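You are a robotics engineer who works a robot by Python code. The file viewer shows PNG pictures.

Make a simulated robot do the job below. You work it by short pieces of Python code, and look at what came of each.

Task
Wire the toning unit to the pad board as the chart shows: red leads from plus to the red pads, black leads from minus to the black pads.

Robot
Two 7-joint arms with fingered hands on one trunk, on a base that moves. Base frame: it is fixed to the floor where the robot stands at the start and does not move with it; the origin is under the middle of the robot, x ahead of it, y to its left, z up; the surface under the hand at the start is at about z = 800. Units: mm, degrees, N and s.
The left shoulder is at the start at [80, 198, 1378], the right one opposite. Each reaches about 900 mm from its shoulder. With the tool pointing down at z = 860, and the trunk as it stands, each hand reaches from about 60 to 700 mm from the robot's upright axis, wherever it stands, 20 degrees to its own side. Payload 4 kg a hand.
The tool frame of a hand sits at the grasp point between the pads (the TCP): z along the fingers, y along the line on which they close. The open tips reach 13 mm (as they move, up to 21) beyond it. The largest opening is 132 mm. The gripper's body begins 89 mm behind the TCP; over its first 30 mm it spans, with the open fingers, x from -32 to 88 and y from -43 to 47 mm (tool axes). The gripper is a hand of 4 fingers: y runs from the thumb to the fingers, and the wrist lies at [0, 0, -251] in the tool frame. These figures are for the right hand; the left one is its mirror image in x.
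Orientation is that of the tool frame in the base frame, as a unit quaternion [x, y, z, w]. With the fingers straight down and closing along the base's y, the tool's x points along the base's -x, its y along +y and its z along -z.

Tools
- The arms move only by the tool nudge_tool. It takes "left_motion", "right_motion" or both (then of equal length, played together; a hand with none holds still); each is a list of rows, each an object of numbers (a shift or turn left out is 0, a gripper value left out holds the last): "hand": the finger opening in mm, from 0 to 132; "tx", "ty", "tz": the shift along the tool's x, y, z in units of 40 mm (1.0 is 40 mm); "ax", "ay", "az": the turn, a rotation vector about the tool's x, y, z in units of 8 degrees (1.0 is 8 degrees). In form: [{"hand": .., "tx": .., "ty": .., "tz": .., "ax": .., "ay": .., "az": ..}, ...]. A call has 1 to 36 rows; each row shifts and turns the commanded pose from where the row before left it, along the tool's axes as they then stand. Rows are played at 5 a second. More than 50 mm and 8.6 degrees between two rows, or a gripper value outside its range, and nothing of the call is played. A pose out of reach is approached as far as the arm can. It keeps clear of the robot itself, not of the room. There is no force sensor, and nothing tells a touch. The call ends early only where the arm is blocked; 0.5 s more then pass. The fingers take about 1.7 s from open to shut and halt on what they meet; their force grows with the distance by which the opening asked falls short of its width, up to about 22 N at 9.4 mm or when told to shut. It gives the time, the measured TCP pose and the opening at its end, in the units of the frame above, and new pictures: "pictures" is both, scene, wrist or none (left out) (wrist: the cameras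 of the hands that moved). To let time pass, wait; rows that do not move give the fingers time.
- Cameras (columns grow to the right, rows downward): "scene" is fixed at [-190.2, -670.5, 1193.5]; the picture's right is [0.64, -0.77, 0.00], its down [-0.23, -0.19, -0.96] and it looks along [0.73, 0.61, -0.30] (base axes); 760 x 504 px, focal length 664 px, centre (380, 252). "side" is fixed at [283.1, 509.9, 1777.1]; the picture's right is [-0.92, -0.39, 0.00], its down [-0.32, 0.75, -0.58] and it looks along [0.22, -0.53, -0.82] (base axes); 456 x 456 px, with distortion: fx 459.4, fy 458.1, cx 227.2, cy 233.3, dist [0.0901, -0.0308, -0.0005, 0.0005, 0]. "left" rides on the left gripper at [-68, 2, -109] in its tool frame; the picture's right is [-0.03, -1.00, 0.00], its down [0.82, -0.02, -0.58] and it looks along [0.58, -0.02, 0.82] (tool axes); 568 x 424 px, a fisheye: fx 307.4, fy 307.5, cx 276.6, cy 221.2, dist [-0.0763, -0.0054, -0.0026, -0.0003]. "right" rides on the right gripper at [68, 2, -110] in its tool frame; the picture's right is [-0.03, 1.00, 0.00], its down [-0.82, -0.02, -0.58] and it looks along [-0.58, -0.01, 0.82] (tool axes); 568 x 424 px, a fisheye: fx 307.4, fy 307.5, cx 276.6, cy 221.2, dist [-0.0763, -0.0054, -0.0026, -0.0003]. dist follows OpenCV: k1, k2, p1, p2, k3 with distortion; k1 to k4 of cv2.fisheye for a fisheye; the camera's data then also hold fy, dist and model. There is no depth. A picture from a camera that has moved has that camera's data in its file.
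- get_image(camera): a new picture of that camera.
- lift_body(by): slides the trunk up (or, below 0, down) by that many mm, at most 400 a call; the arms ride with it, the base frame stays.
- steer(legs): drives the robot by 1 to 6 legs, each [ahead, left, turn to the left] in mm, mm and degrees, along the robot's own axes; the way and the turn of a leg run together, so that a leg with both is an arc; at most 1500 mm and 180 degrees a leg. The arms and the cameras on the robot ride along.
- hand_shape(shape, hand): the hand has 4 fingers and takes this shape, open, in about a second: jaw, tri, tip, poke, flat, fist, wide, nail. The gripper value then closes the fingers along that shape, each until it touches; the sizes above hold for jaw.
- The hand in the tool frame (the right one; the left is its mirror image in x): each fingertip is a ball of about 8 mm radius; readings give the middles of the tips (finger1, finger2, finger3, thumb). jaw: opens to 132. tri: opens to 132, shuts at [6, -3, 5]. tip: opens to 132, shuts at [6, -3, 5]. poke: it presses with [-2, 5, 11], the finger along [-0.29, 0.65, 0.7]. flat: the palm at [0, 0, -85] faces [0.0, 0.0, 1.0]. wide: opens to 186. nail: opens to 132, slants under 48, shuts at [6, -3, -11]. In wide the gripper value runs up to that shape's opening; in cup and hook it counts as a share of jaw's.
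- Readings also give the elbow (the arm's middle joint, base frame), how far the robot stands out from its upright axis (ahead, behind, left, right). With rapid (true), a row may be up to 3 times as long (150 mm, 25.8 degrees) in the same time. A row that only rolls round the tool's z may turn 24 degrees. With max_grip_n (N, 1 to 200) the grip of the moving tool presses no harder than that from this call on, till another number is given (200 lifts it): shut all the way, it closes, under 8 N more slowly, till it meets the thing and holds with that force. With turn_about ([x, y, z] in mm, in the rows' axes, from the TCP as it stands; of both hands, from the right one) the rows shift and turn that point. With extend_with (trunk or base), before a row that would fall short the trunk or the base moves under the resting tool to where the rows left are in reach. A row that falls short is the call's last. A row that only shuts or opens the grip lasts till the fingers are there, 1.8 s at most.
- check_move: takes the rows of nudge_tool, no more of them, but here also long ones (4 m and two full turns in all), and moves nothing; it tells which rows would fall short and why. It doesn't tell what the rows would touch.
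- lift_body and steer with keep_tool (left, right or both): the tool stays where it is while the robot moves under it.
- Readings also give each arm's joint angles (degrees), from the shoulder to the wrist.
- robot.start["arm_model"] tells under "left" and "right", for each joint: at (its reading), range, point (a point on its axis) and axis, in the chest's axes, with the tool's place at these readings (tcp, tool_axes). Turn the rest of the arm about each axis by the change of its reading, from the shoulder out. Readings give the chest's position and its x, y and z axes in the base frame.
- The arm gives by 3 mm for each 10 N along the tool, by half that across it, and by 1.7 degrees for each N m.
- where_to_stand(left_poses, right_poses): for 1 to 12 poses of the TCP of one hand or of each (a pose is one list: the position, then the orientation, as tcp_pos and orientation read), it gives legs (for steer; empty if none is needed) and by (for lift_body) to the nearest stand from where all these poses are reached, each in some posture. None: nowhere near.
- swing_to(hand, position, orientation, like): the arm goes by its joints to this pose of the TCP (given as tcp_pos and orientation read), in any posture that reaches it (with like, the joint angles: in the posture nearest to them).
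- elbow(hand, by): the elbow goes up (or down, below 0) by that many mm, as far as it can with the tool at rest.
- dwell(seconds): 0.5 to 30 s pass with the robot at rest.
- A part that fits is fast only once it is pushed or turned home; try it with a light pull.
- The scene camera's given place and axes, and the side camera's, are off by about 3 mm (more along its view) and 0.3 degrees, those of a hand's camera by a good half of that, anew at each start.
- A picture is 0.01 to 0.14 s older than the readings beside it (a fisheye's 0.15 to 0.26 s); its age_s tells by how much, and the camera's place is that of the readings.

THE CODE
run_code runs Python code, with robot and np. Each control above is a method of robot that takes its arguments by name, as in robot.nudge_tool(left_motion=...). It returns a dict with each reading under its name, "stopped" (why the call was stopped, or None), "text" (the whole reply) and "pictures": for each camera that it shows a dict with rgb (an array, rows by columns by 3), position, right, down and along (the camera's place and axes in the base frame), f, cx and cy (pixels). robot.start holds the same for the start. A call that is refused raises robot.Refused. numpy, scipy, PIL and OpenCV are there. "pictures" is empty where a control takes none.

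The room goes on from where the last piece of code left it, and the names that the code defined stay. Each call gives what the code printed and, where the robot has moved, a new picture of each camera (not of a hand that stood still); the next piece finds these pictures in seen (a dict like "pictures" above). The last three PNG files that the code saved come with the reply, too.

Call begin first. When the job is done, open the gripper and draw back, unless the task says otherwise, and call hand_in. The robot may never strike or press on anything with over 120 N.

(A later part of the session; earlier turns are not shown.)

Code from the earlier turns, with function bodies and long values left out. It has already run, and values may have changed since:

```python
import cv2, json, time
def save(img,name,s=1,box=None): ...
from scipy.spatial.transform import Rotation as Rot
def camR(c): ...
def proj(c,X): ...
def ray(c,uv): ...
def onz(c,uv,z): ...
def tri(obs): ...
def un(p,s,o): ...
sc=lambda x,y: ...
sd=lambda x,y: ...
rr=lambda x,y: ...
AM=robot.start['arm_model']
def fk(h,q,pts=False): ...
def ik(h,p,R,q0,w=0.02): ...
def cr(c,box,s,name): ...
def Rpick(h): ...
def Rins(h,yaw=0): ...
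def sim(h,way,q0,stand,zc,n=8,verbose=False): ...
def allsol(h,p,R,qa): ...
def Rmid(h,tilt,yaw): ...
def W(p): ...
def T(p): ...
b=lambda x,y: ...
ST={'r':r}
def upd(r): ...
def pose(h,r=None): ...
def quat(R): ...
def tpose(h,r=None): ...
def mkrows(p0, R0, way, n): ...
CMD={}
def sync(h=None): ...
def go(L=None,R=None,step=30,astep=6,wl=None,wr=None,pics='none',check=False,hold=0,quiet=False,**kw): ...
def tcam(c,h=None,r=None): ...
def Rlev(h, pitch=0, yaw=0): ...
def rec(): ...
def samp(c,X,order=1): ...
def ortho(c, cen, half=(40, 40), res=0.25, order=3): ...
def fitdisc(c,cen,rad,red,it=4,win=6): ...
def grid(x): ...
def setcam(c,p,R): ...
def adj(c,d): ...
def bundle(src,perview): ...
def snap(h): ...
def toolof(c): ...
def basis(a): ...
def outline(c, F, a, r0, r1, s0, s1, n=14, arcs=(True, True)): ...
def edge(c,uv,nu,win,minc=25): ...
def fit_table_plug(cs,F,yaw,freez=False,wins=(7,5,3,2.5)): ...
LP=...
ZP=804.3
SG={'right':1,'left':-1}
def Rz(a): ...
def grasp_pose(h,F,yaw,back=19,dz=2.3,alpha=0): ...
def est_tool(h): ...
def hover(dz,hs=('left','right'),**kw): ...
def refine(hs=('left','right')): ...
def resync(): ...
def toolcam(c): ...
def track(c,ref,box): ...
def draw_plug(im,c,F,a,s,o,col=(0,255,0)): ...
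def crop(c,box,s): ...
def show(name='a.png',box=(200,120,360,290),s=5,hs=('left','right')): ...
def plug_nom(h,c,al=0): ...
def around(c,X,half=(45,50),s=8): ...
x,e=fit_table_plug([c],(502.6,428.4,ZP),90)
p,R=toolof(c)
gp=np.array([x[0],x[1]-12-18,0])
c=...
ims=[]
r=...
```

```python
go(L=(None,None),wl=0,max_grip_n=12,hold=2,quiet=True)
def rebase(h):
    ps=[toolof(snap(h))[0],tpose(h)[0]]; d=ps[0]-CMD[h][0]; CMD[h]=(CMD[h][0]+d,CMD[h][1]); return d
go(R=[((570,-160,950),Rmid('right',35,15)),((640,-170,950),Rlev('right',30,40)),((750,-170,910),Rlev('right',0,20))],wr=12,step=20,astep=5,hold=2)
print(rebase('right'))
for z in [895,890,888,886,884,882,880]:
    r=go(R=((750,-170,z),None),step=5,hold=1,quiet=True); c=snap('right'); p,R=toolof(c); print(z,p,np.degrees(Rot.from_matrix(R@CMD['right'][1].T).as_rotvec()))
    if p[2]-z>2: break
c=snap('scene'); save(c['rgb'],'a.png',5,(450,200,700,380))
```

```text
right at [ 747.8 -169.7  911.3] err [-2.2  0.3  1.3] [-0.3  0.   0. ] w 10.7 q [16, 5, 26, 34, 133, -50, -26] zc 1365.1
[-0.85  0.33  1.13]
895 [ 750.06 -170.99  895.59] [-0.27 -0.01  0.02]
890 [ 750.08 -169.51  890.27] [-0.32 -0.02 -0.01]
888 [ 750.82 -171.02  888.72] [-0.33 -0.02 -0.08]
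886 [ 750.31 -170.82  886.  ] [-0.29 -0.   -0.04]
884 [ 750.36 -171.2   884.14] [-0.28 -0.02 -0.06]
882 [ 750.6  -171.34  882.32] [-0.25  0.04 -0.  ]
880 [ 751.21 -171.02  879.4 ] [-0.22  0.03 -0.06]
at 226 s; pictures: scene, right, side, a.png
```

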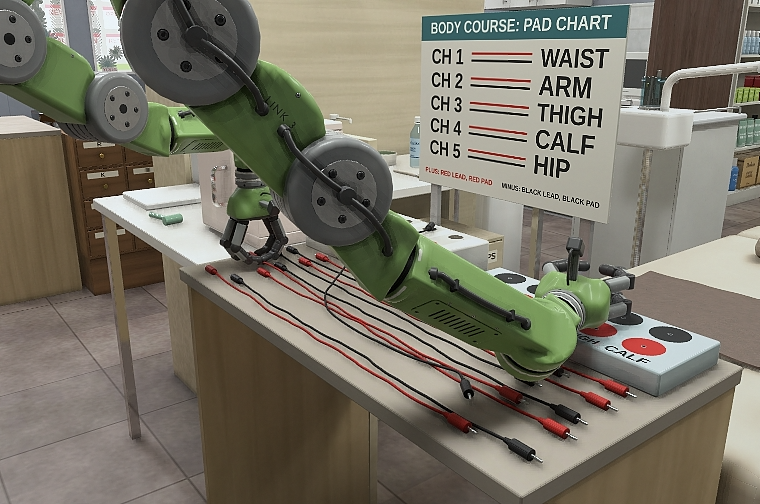

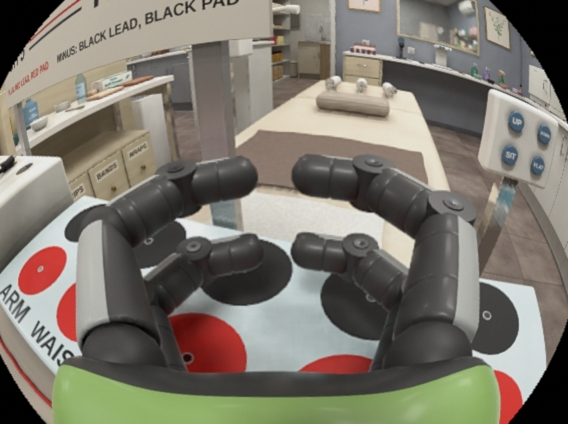

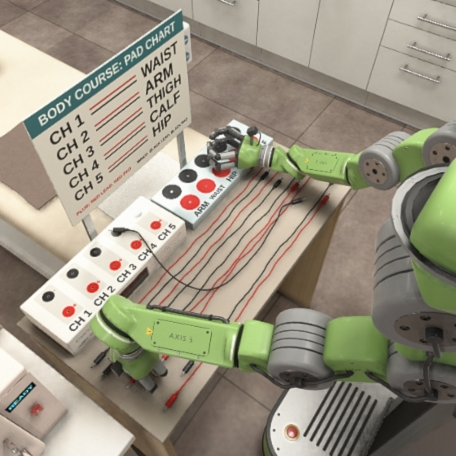

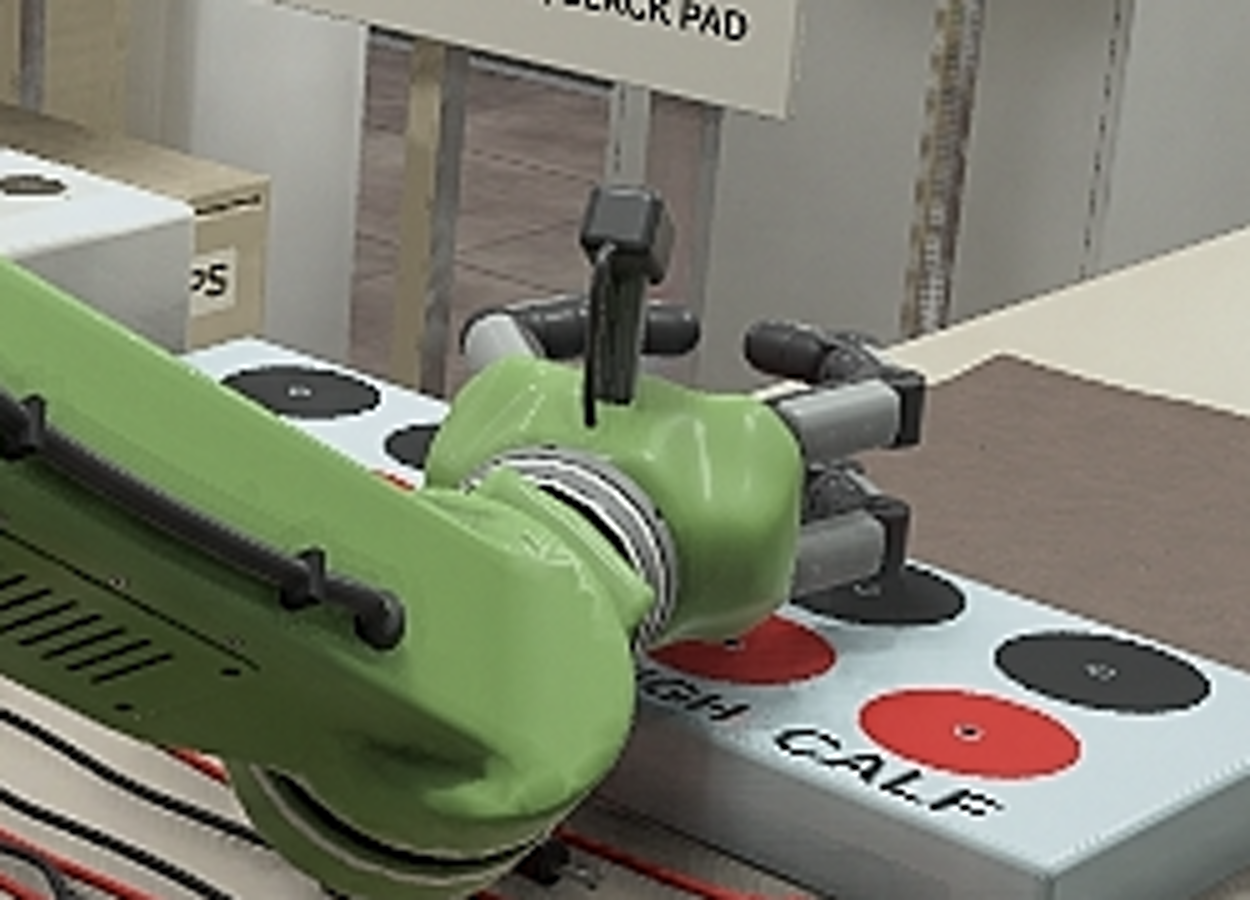

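```python
c=snap('scene'); p,R=tpose('right'); wc=p+R@np.array([0,0,-251]); print(wc)
im=crop(c,(440,270,620,410),7)
for dz in [0,-40,-60,-70,-80]:
    uv=(proj(c,wc+[0,0,dz])[0]-(440,270)+.5)*7-.5; cv2.circle(im,(int(uv[0]),int(uv[1])),4,(255,255,0),-1); cv2.putText(im,str(dz),(int(uv[0])+6,int(uv[1])),0,.6,(255,0,255),2)
save(im,'a.png')
# joint 6 axis in table frame
def axes_of(h,q):
    m=AM[h]; R=np.eye(3); out=[]
    for i in range(7):
        a=np.array(m['axis'][i]); a/=np.linalg.norm(a); out.append(R@a); R=R@Rot.from_rotvec(a*np.radians(q[i]-m['at'][i])).as_matrix()
    return np.array(out)
print(axes_of('right',ST['r']['right_joint angles'])[4:])
go(R=((740,-170,920),None),step=15)
```

```text
[ 514.39 -255.56  879.82]
[[ 0.81 -0.23 -0.54]
 [ 0.31  0.61 -0.73]
 [ 0.94  0.34  0.  ]]
right at [ 741.  -169.9  920.5] err [1.  0.1 0.5] [-0.3  0.1 -0.1] w 10.7 q [16, 1, 30, 37, 130, -48, -22] zc 1363.8
at 227 s; pictures: scene, right, side, a.png
```

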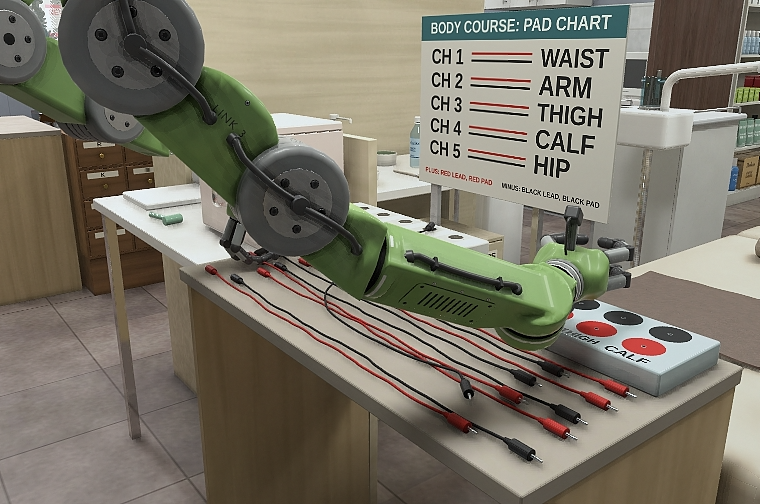

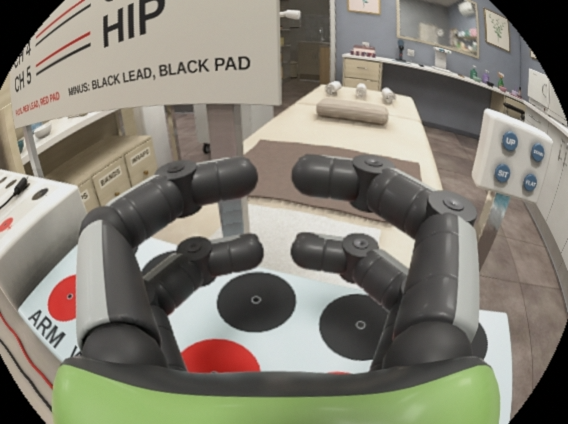

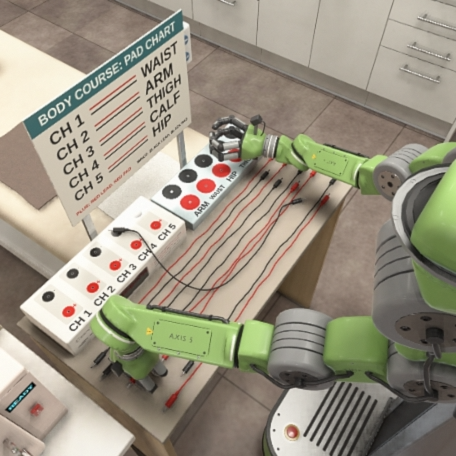

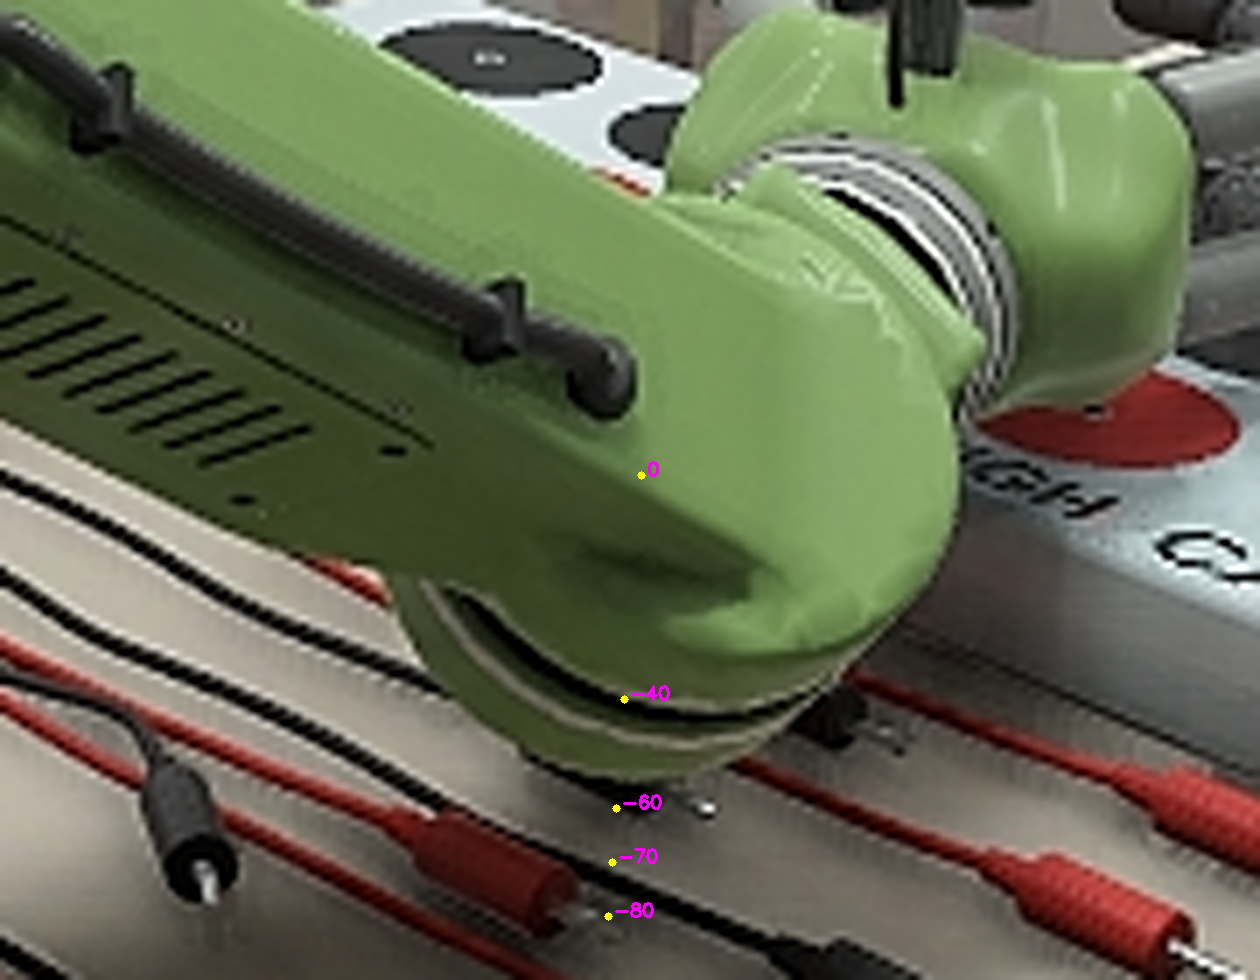

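```python
ims=[crop(snap('left'),(220,150,340,310),4)]
go(L=[((503,370,850),None),((510,320,900),Rmid('left',20,0)),((540,270,910),Rmid('left',45,15)),((570,230,900),Rlev('left',15,40)),((580,220,890),Rlev('left',0,25))],
   R=[((680,-120,950),Rlev('right',15,35)),((620,-50,950),Rlev('right',15,55)),((600,0,940),Rlev('right',10,70)),((590,40,930),Rlev('right',5,75)),((590,50,925),Rlev('right',0,80))],step=20,astep=5,hold=2)
cs={h:snap(h) for h in SG}; ims.append(crop(cs['left'],(220,150,340,310),4))
def plug_nom(h,c,back=22,zt=-7.5,al=0):
    p,R=toolof(c); a=R@np.array([-SG[h]*np.cos(np.radians(al)),0,np.sin(np.radians(al))]); G=p+R@np.array([-18*SG[h],0,zt]); return G+a*back,a
F,a=plug_nom('left',cs['left'],12); im,o=around(cs['right'],F-a*15,(50,40),8); draw_plug(im,cs['right'],F,a,8,o); ims.append(im)
draw_plug(ims[1],cs['left'],F,a,4,(220,150))
save(np.hstack(ims),'a.png')
```

```text
left at [579.8 220.2 888.3] err [-0.2  0.2 -1.7] [ 0.1 -0.  -0.2] w 0.1 q [20, -32, 51, 38, 136, -63, -26] zc 1374.5
right at [589.9  48.9 925.5] err [-0.1 -1.1  0.5] [-0.1 -0.1  0. ] w 10.7 q [7, 11, 29, 21, 125, -106, 5] zc 1374.5
at 234 s; pictures: scene, right, left, side, a.png
```

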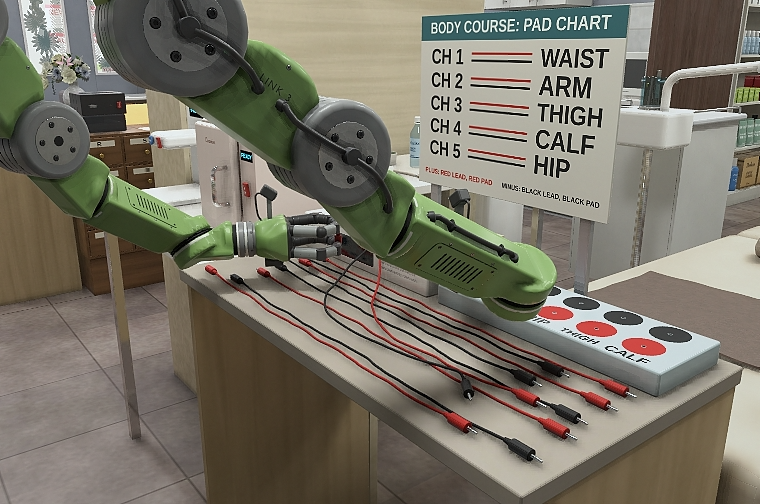

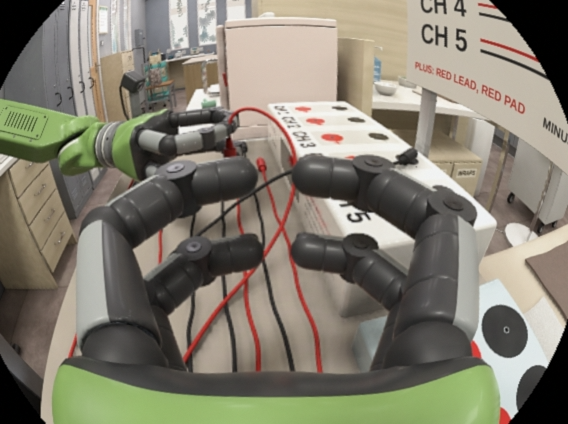

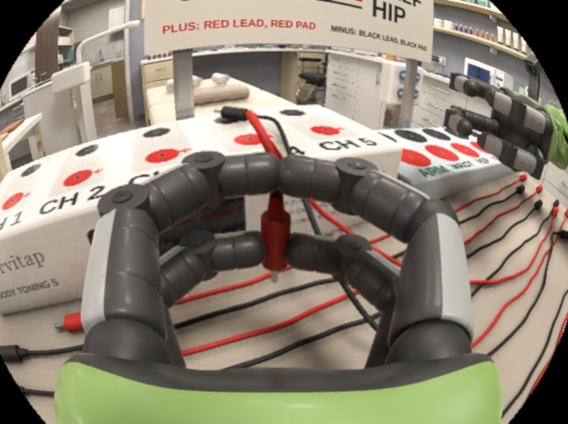

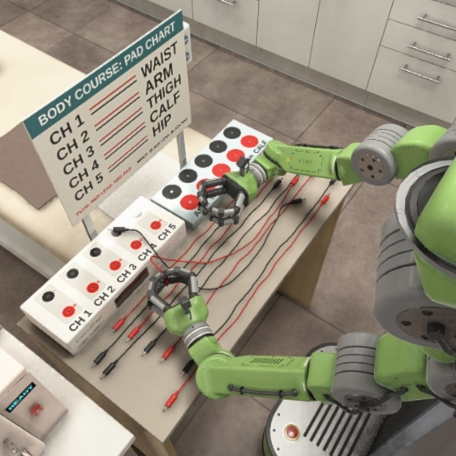

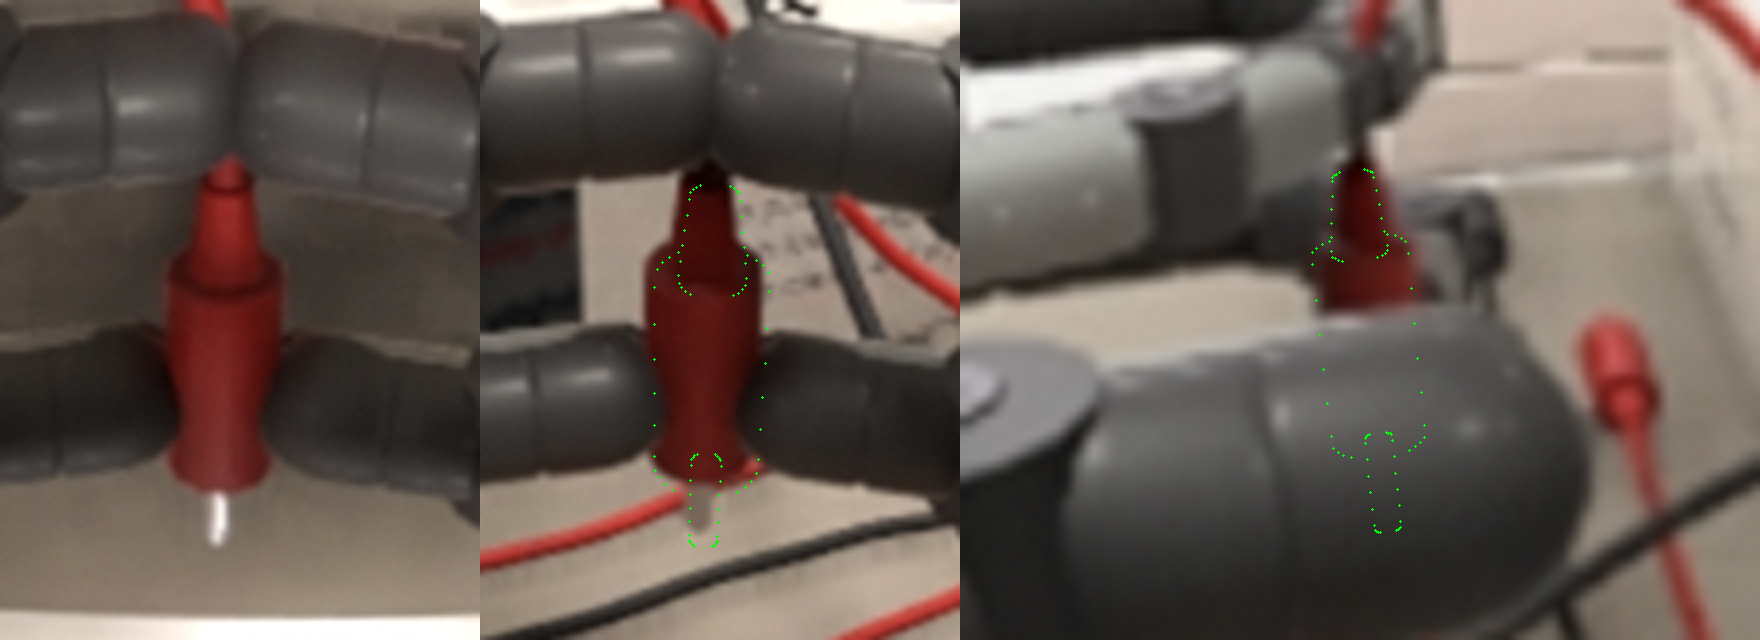

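```python
go(R=((590,70,922),Rlev('right',0,80)),wr=110,step=20,hold=6)
def both(h='left',back=12):
    o_='right' if h=='left' else 'left'
    cs={k:snap(k) for k in SG}; a1=crop(cs[h],(220,150,340,310),4)
    F,a=plug_nom(h,cs[h],back); im,o=around(cs[o_],F-a*15,(30,40),8); draw_plug(im,cs[o_],F,a,8,o); draw_plug(a1,cs[h],F,a,4,(220,150))
    return np.hstack([a1,im])
i1=both()
p0,R0_=CMD['left']
for k in range(3):
    go(L=[(p0+[-20,10,20],Rlev('left',15,35)),(p0,R0_)],step=15,astep=4,hold=1,quiet=True)
i2=both(); print(ST['r']['t'],ST['r']['left_fingertips'])
save(np.vstack([i1,i2]),'a.png')
```

```text
right at [589.6  68.4 921.5] err [-0.4 -1.6 -0.5] [-0.2 -0.2  0.3] w 106.9 q [4, 11, 28, 22, 125, -103, 3] zc 1374.5
243.5 [[-18.5, 4.8, -9.9], [18.4, 11.0, -10.5], [17.8, -11.0, -11.9], [-18.3, -5.5, -10.5]]
at 244 s; pictures: scene, right, left, side, a.png
```

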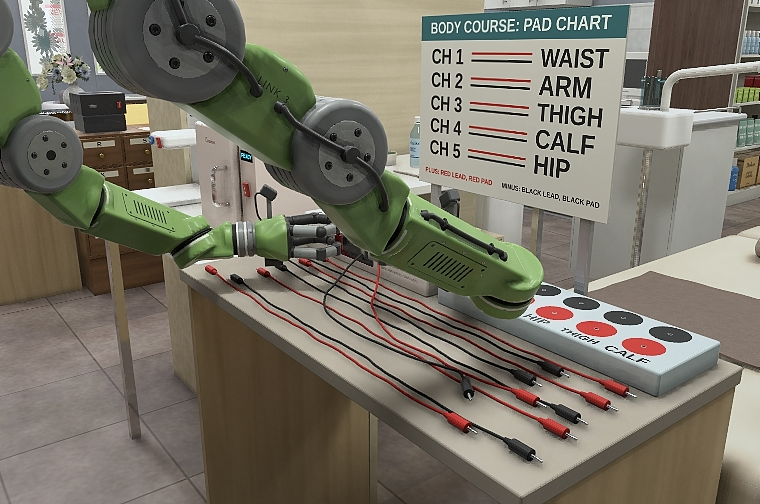

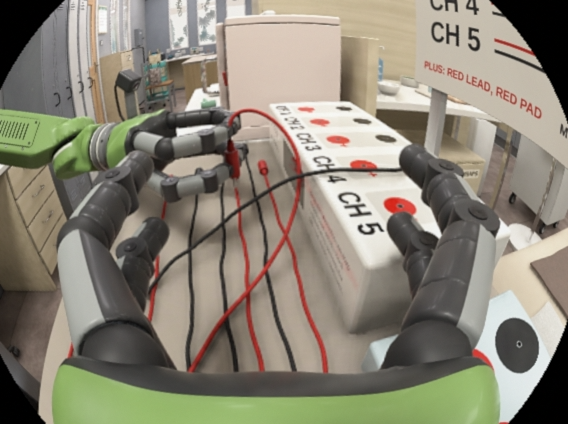

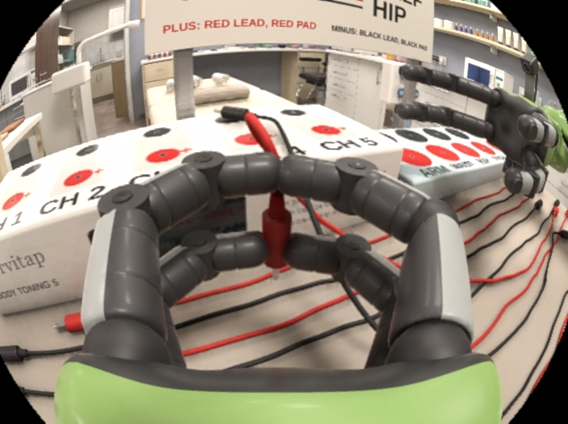

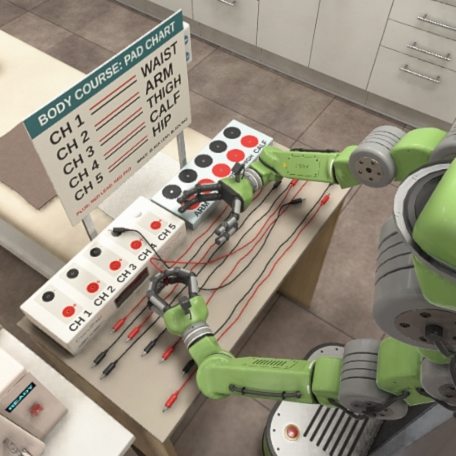

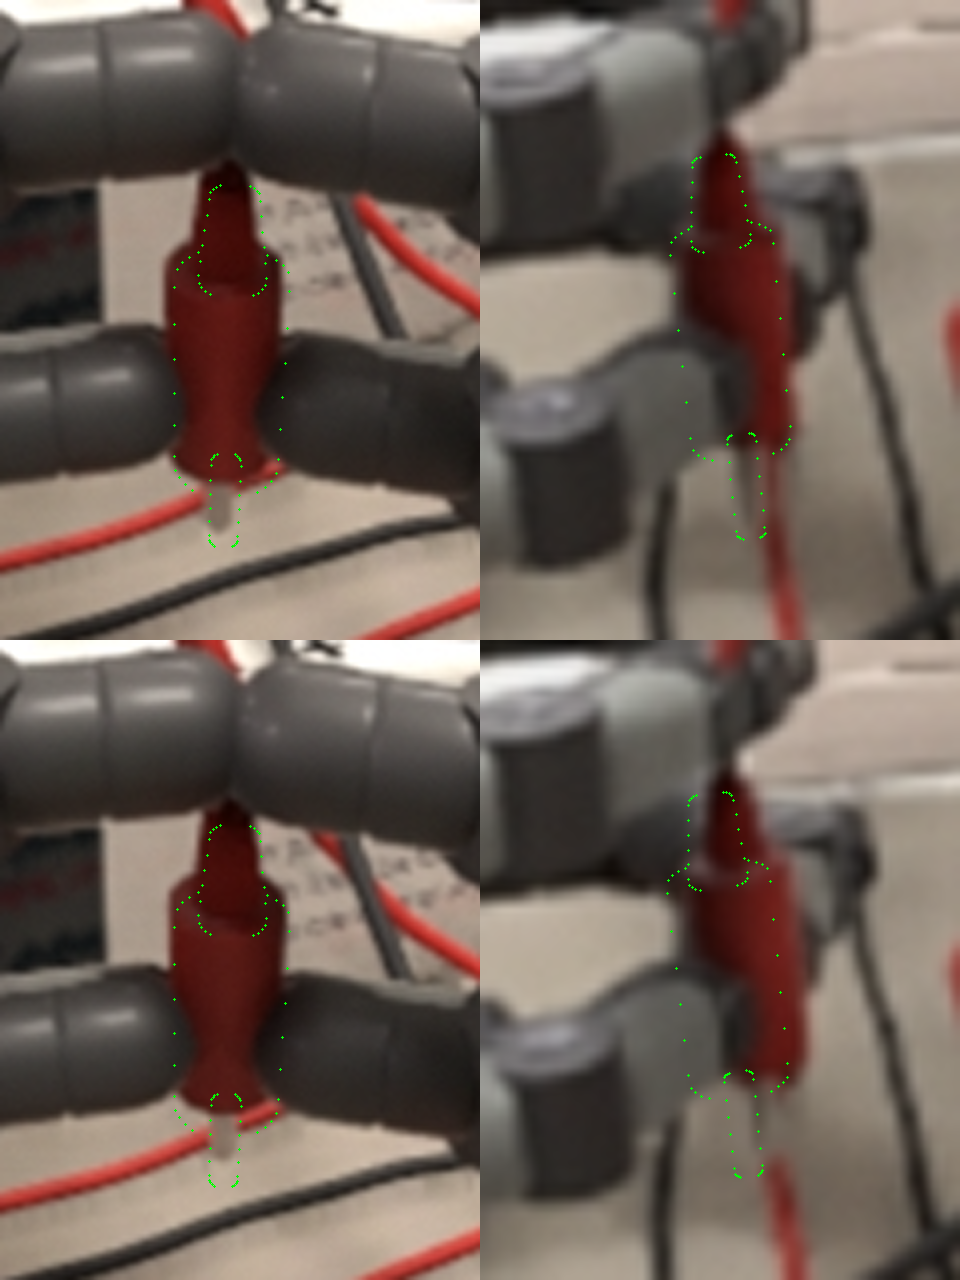

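```python
r=go(L=(None,None),wl=0,max_grip_n=4,hold=2); print(r['left_fingertips'])
ims=[crop(snap('left'),(220,150,340,310),4)]
go(L=[((560,250,890),Rlev('left',20,40)),((530,300,880),Rmid('left',45,15)),((505,360,840),Rmid('left',15,0)),((503,392,806),Rpick('left'))],
   R=[((600,0,940),Rlev('right',10,70)),((610,-70,950),Rlev('right',25,50)),((570,-130,950),Rmid('right',35,15)),((520,-180,930),Rpick('right'))],step=30,astep=6,hold=1)
print(ST['r']['t'],ST['r']['left_fingertips'])
ims.append(crop(snap('left'),(220,150,340,310),4))
save(np.hstack(ims),'a.png')
```

```text
left at [578.7 220.8 888.2] err [-1.3  0.8 -1.8] [ 0.2 -0.  -0.1] w 0.1 q [20, -31, 43, 49, 132, -61, -22] zc 1370.4
[[-17.4, 5.9, -9.1], [18.4, 11.0, -10.5], [18.1, -10.8, -10.8], [-18.1, -6.2, -10.7]]
left at [503.  392.3 804.7] err [ 0.   0.3 -1.3] [ 0.2 -0.1 -0.4] w 0.1 q [22, -15, 54, 49, 34, -107, 12] zc 1370.4
right at [ 520.4 -181.4  929.3] err [ 0.4 -1.4 -0.7] [ 0.3 -0.4  0.3] w 106.9 q [5, -27, 84, 45, 45, -126, 39] zc 1370.4
250.6 [[-17.4, 5.9, -9.1], [18.0, 10.9, -10.2], [18.1, -10.8, -10.8], [-18.1, -6.2, -10.7]]
at 251 s; pictures: scene, right, left, side, a.png
```

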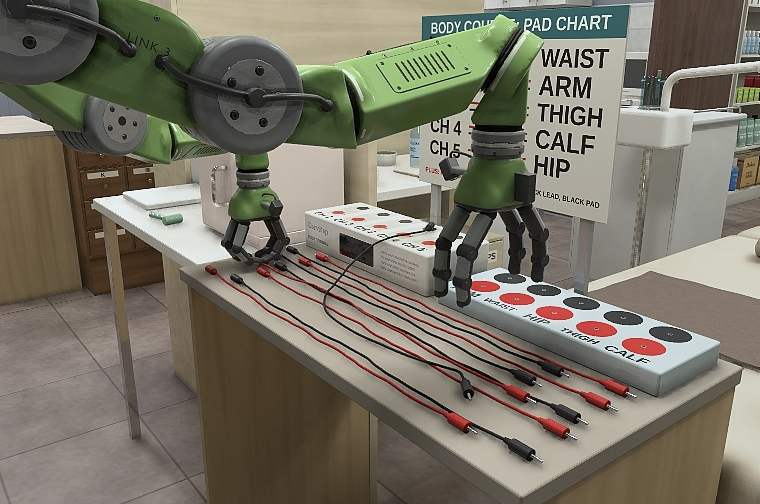

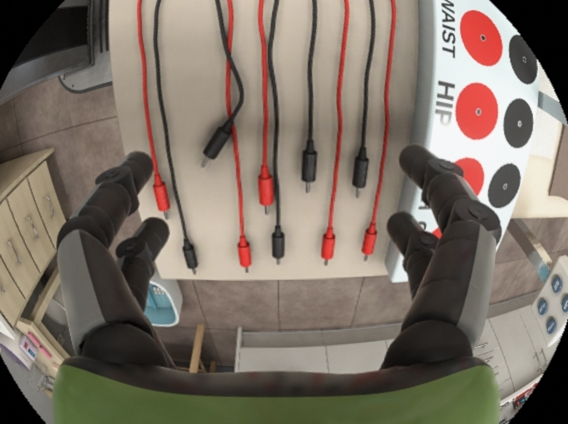

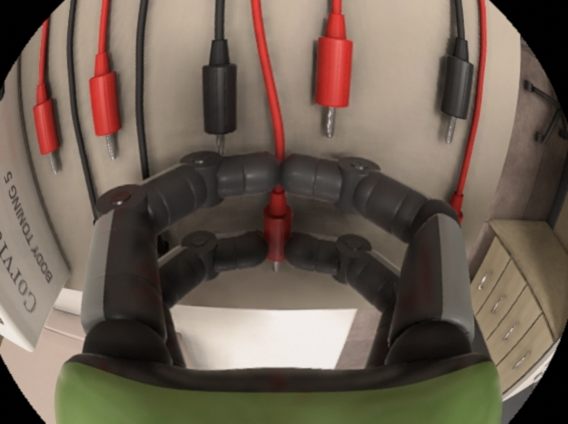

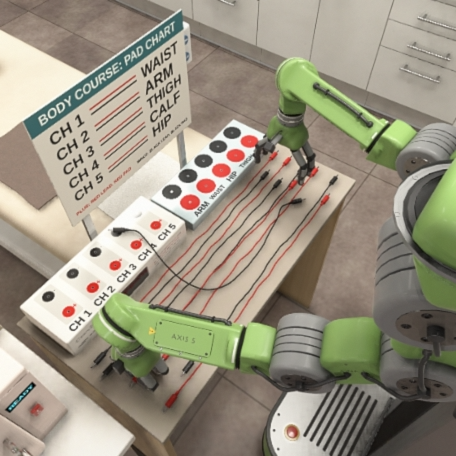

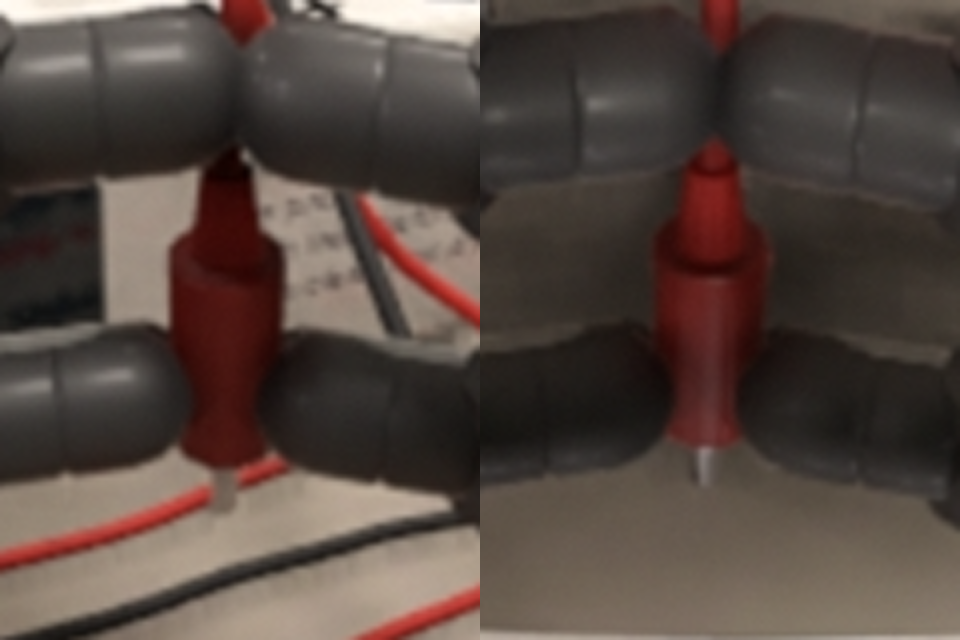

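```python
go(L=((503,394,800),None),step=5,quiet=True); go(L=(None,None),wl=22,hold=5,quiet=True); go(L=((503,396,830),None),step=15,hold=1,quiet=True)
def nail_pick(h,F,yaw,back=20,force=4,hand=0,zc=795.0,look=True,lift=11):
    if look:
        c=snap(h); x,e=fit_table_plug([c],F,yaw); d=toolof(c)[0]-CMD[h][0]; x[:2]-=d[:2]; print('fit',x,round(e,2),'d',d); F,yaw=x[:3],x[3]
    a=Rz(yaw)[:,0]; R=Rz(yaw+90*SG[h])@Rpick(h); p=np.array([F[0],F[1],0])-a*(back+18); k='L' if h=='left' else 'R'; w='wl' if h=='left' else 'wr'
    go(**{k:[(p+[0,0,815],R),(p+[0,0,zc+5],R),(p+[0,0,zc],R)]},step=10,hold=1,quiet=True)
    r=go(**{k:(None,None),w:hand},hold=8,max_grip_n=force,quiet=True); print('closed',r[h+'_tcp_pos'][2],r[h+'_fingertips'])
    go(**{k:(p+[0,0,zc+lift],R)},step=8,hold=1,quiet=True)
def jiggle(h,n=24):
    rows=[dict(ty=0.05*(1 if (i//3)%2==0 else -1)) for i in range(n)]
    return upd(robot.nudge_tool(**{h+'_motion':rows}))
def creep_test(h,N=6):
    ims=[crop(snap(h),(245,175,310,300),4)]; t0=ST['r']['t']
    for i in range(N):
        r=jiggle(h); ims.append(crop(snap(h),(245,175,310,300),4)); f=np.array(r[h+'_fingertips']); print(round(r['t']-t0,1),'A',(f[1,1]-f[2,1]).round(1),'B',(f[0,1]-f[3,1]).round(1))
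    return np.hstack(ims)
c=snap('left'); save(ortho(c,(503,410,ZP),(40,50),.2),'b.png')
nail_pick('left',(503,426,ZP),90,back=17,force=3)
im1=creep_test('left')
save(im1,'a.png')
```

```text
fit [504.86 416.02 804.3  143.31] 0.0 d [-1.15  0.58  0.12]
left at [535.5 397.  802. ] err [2.5 1.9 7. ] [-0.9 -0.8 -0.2] w 22.6 q [21, -7, 55, 36, 33, -102, 64] zc 1369.9
left at [535.1 397.5 801.4] err [2.2 2.4 6.4] [-0.6 -0.6  0. ] w 0.2 q [21, -7, 55, 36, 32, -101, 64] zc 1370.1
closed 801.4 [[-18.5, 5.8, -10.5], [17.7, 6.3, -10.1], [18.7, -6.0, -8.8], [-18.3, -6.6, -12.0]]
5.3 A 12.3 B 11.9
10.5 A 12.3 B 11.9
15.8 A 12.3 B 11.9
21.0 A 12.3 B 11.9
26.1 A 12.3 B 11.9
31.4 A 12.3 B 11.9
at 293 s; pictures: scene, left, side, b.png, a.png
```

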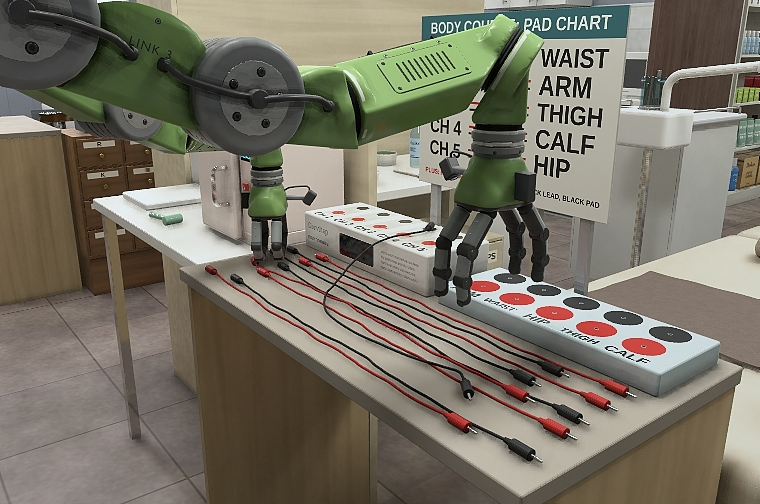

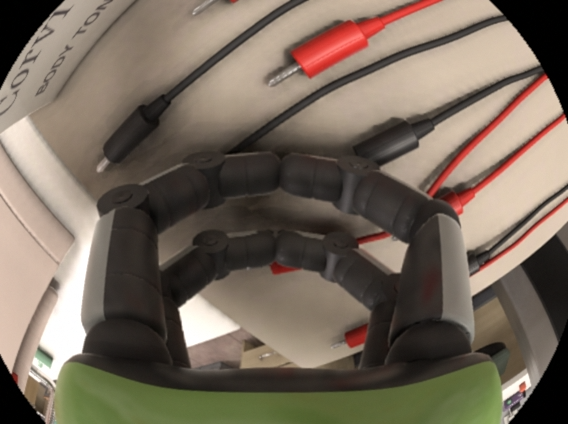

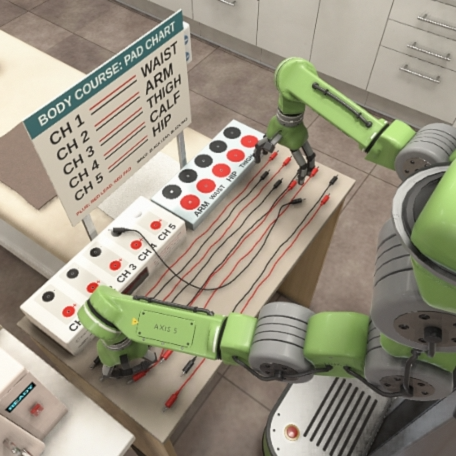

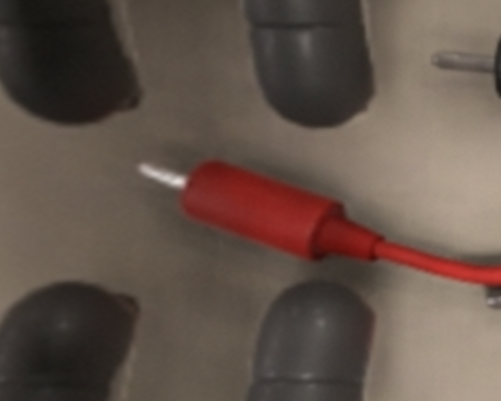

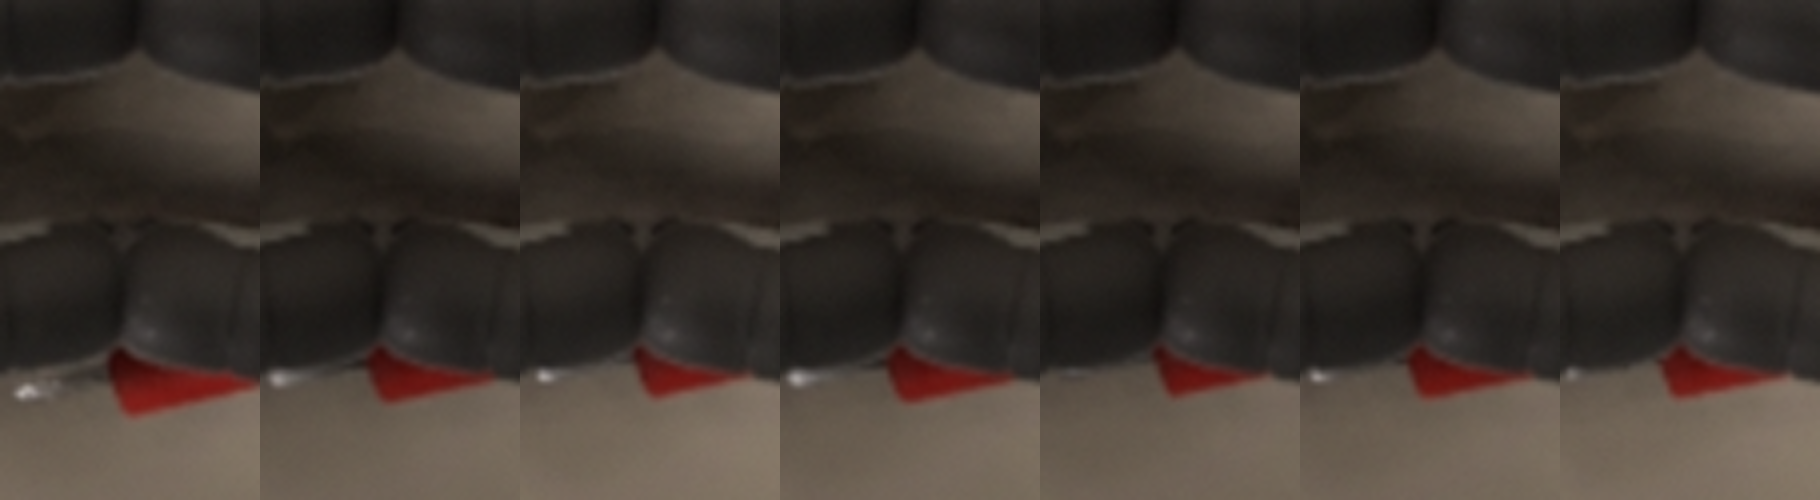

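```python
go(L=[(CMD['left'][0]+[0,0,30],None),((505,410,870),Rpick('left'))],step=20,wl=110,hold=4,quiet=True)
def colmask(im,col):
    f=im.astype(np.float32)
    if col=='r': return np.clip(((f[...,0]-f[...,1])/(f[...,0]+10)-.25)/.2,0,1)
    g=f.max(2); bg=np.percentile(g,75); return np.clip((0.72*bg-g)/(0.2*bg),0,1)
def find_plug(c,cen,yaw,col,z=ZP,rad=18,dyaw=45):
    res=.5; H=rad+40; im=ortho(c,(cen[0],cen[1],z),(H,H),res,1); m=colmask(im,col)
    n=int(36/res); gv,gu=np.meshgrid(np.arange(n,-n-1,-1)*res,np.arange(n,-n-1,-1)*res,indexing='ij'); best=(-9,)
    for y in np.arange(yaw-dyaw,yaw+dyaw+.1,3):
        ca,sa=np.cos(np.radians(y)),np.sin(np.radians(y)); s=gv*ca+gu*sa; t=np.abs(-gv*sa+gu*ca)
        pos=((np.abs(s)<12.5)&(t<5.3))|((s<=-12.5)&(s>-22)&(t<2.3))
        neg=((s>-22)&(s<19)&(t>7)&(t<9.5))|((s>16)&(s<20)&(t>2.5)&(t<=7))|((s<-17)&(s>-24)&(t>4.5)&(t<=7))
        k=(pos/pos.sum()-neg/neg.sum()).astype(np.float32); sc_=cv2.filter2D(m,-1,k)
        o=int((H-rad)/res); sub=sc_[o:-o,o:-o]; j,i=np.unravel_index(sub.argmax(),sub.shape)
        if sub.max()>best[0]: best=(float(sub.max()),cen[0]+rad-j*res,cen[1]+rad-i*res,y)
    q,v,u,y=best; F=np.array([v,u,z])+Rz(y)[:,0]*13
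    x,e=fit_table_plug([c],F,y,wins=(4,3,2.5))
    good=q>0.7 and np.linalg.norm(x[:2]-F[:2])<3 and abs(x[3]-y)<5 and 0.02<e<0.8
    return x,good,round(q,2),round(e,2)
c=snap('left'); x,good,q,e=find_plug(c,(503,400),80,'r'); print(x,good,q,e)
for k,col in [(6,'b'),(7,'b'),(4,'r'),(1,'r'),(2,'b')]: print(k,find_plug(c,LP[k],90,col,rad=10))
save(ortho(c,(505,390,ZP),(120,80),.25),'a.png')
```

```text
[507.38 417.9  804.3   69.73] True 1.0 0.34
6 (array([530.47, 356.95, 804.3 ,  86.24]), np.True_, 0.99, np.float64(0.3))
7 (array([561.92, 441.08, 804.3 ,  89.4 ]), False, 0.57, np.float64(0.3))
4 (array([483.14, 347.89, 804.3 ,  89.56]), np.True_, 0.82, np.float64(0.4))
1 (array([415.57, 425.47, 804.3 ,  87.12]), np.False_, 0.81, np.float64(0.42))
2 (array([432.68, 344.64, 804.3 ,  79.69]), np.False_, 0.72, np.float64(0.88))
at 296 s; pictures: scene, left, side, a.png
```

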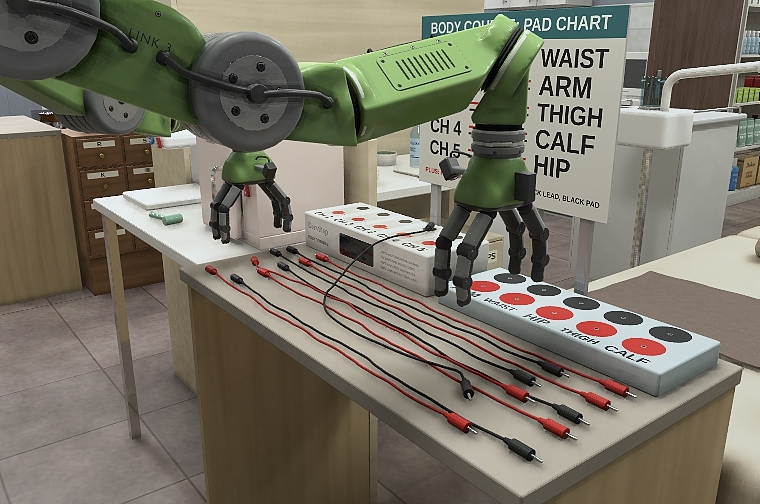

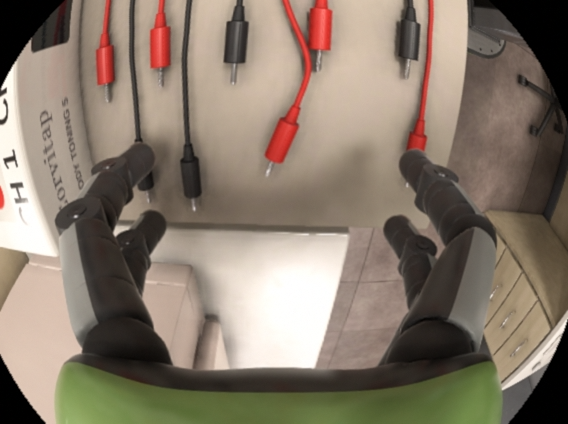

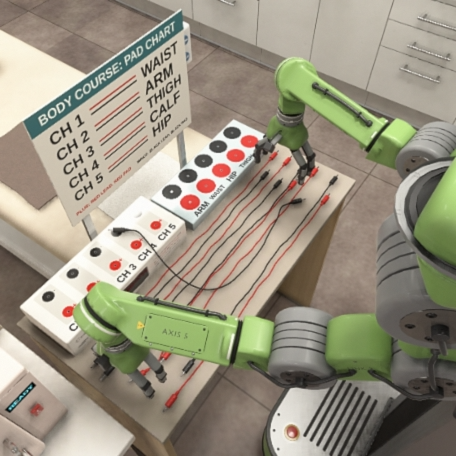

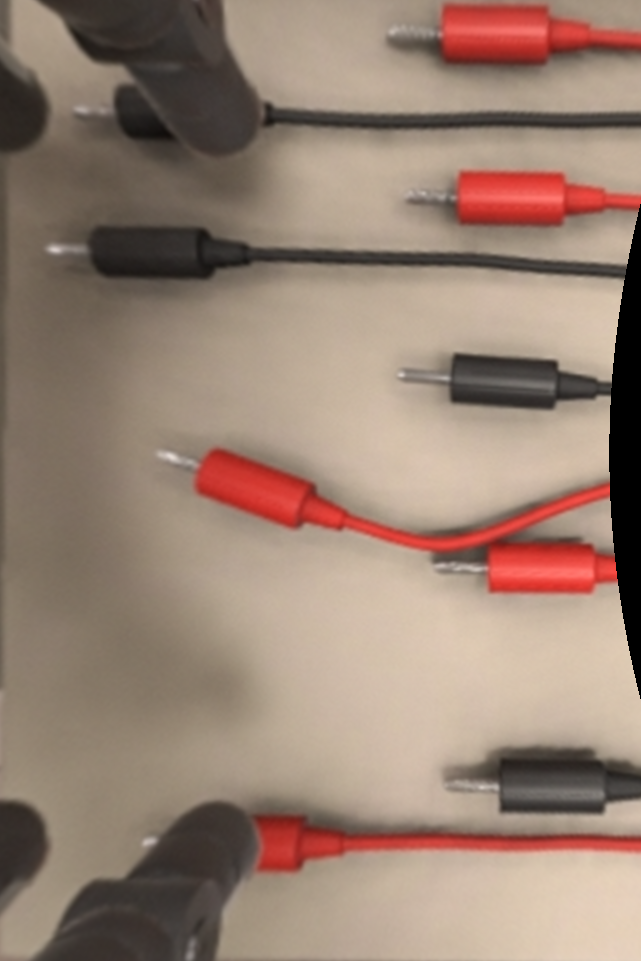

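```python
SHAPE={'left':'nail','right':'nail'}
def setshape(h,s):
    upd(robot.hand_shape(shape=s,hand=h)); SHAPE[h]=s
ZT={'jaw':814.0,'nail':796.3}   # TCP height with a light touch on the table
def arg(h,v,w=None):
    d={'L' if h=='left' else 'R':v}
    if w is not None: d['wl' if h=='left' else 'wr']=w
    return d
def gpose(h,x,back,z):
    a=Rz(x[3])[:,0]; R=Rz(x[3]+90*SG[h])@Rpick(h); return np.array([x[0],x[1],z])-a*(back+18),R
def look(h,cen,yaw,col,z=ZP,**kw):
    c=snap(h); x,good,q,e=find_plug(c,cen,yaw,col,z,**kw); d=toolof(c)[0]-CMD[h][0]
    print(h,'plug',x,good,q,e,'d',d)
    if not good:
        save(ortho(c,(cen[0],cen[1],z),(60,60),.2),'bad.png'); raise RuntimeError('plug not found')
    CMD[h]=(CMD[h][0]+d,CMD[h][1]); return x
def grab(h,x,back=17,force=4,hand=0,w0=20,dz=0):
    z=ZT[SHAPE[h]]+dz; p,R=gpose(h,x,back,z)
    go(**arg(h,(p+[0,0,22],R),w0),step=15,hold=8,quiet=True)
    go(**arg(h,[(p+[0,0,5],R),(p,R)]),step=10,hold=1,quiet=True)
    r=go(**arg(h,(None,None),hand),hold=7,max_grip_n=force,quiet=True); print('closed',r[h+'_tcp_pos'][2],r[h+'_fingertips'])
def release_low(h,w=20):
    p=CMD[h][0].copy(); p[2]=ZT[SHAPE[h]]+2; go(**arg(h,(p,None)),step=5,quiet=True); go(**arg(h,(None,None),w),hold=5,quiet=True); go(**arg(h,(p+[0,0,50],None)),step=20,quiet=True); go(**arg(h,(None,None),70),hold=5,quiet=True)
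setshape('left','jaw'); go(L=(None,None),hold=1,quiet=True)
x=look('left',(503,405),70,'r')
grab('left',x,back=14,force=3)
go(L=(CMD['left'][0]+[0,8,10],Rz(-8)@Rpick('left')),step=8,quiet=True)
save(creep_test('left'),'a.png')
```

```text
left plug [507.88 417.74 804.3   70.06] True 1.0 0.33 d [-0.38  0.32 -1.78]
closed 815.5 [[-18.0, 8.0, 7.7], [17.9, 12.5, 4.7], [18.2, -11.5, 5.3], [-18.5, -6.2, 6.5]]
5.1 A 24.0 B 14.2
10.2 A 24.0 B 14.2
15.4 A 24.0 B 14.2
20.5 A 24.0 B 14.2
25.9 A 24.0 B 14.2
31.1 A 24.0 B 14.2
at 336 s; pictures: scene, left, side, a.png
```

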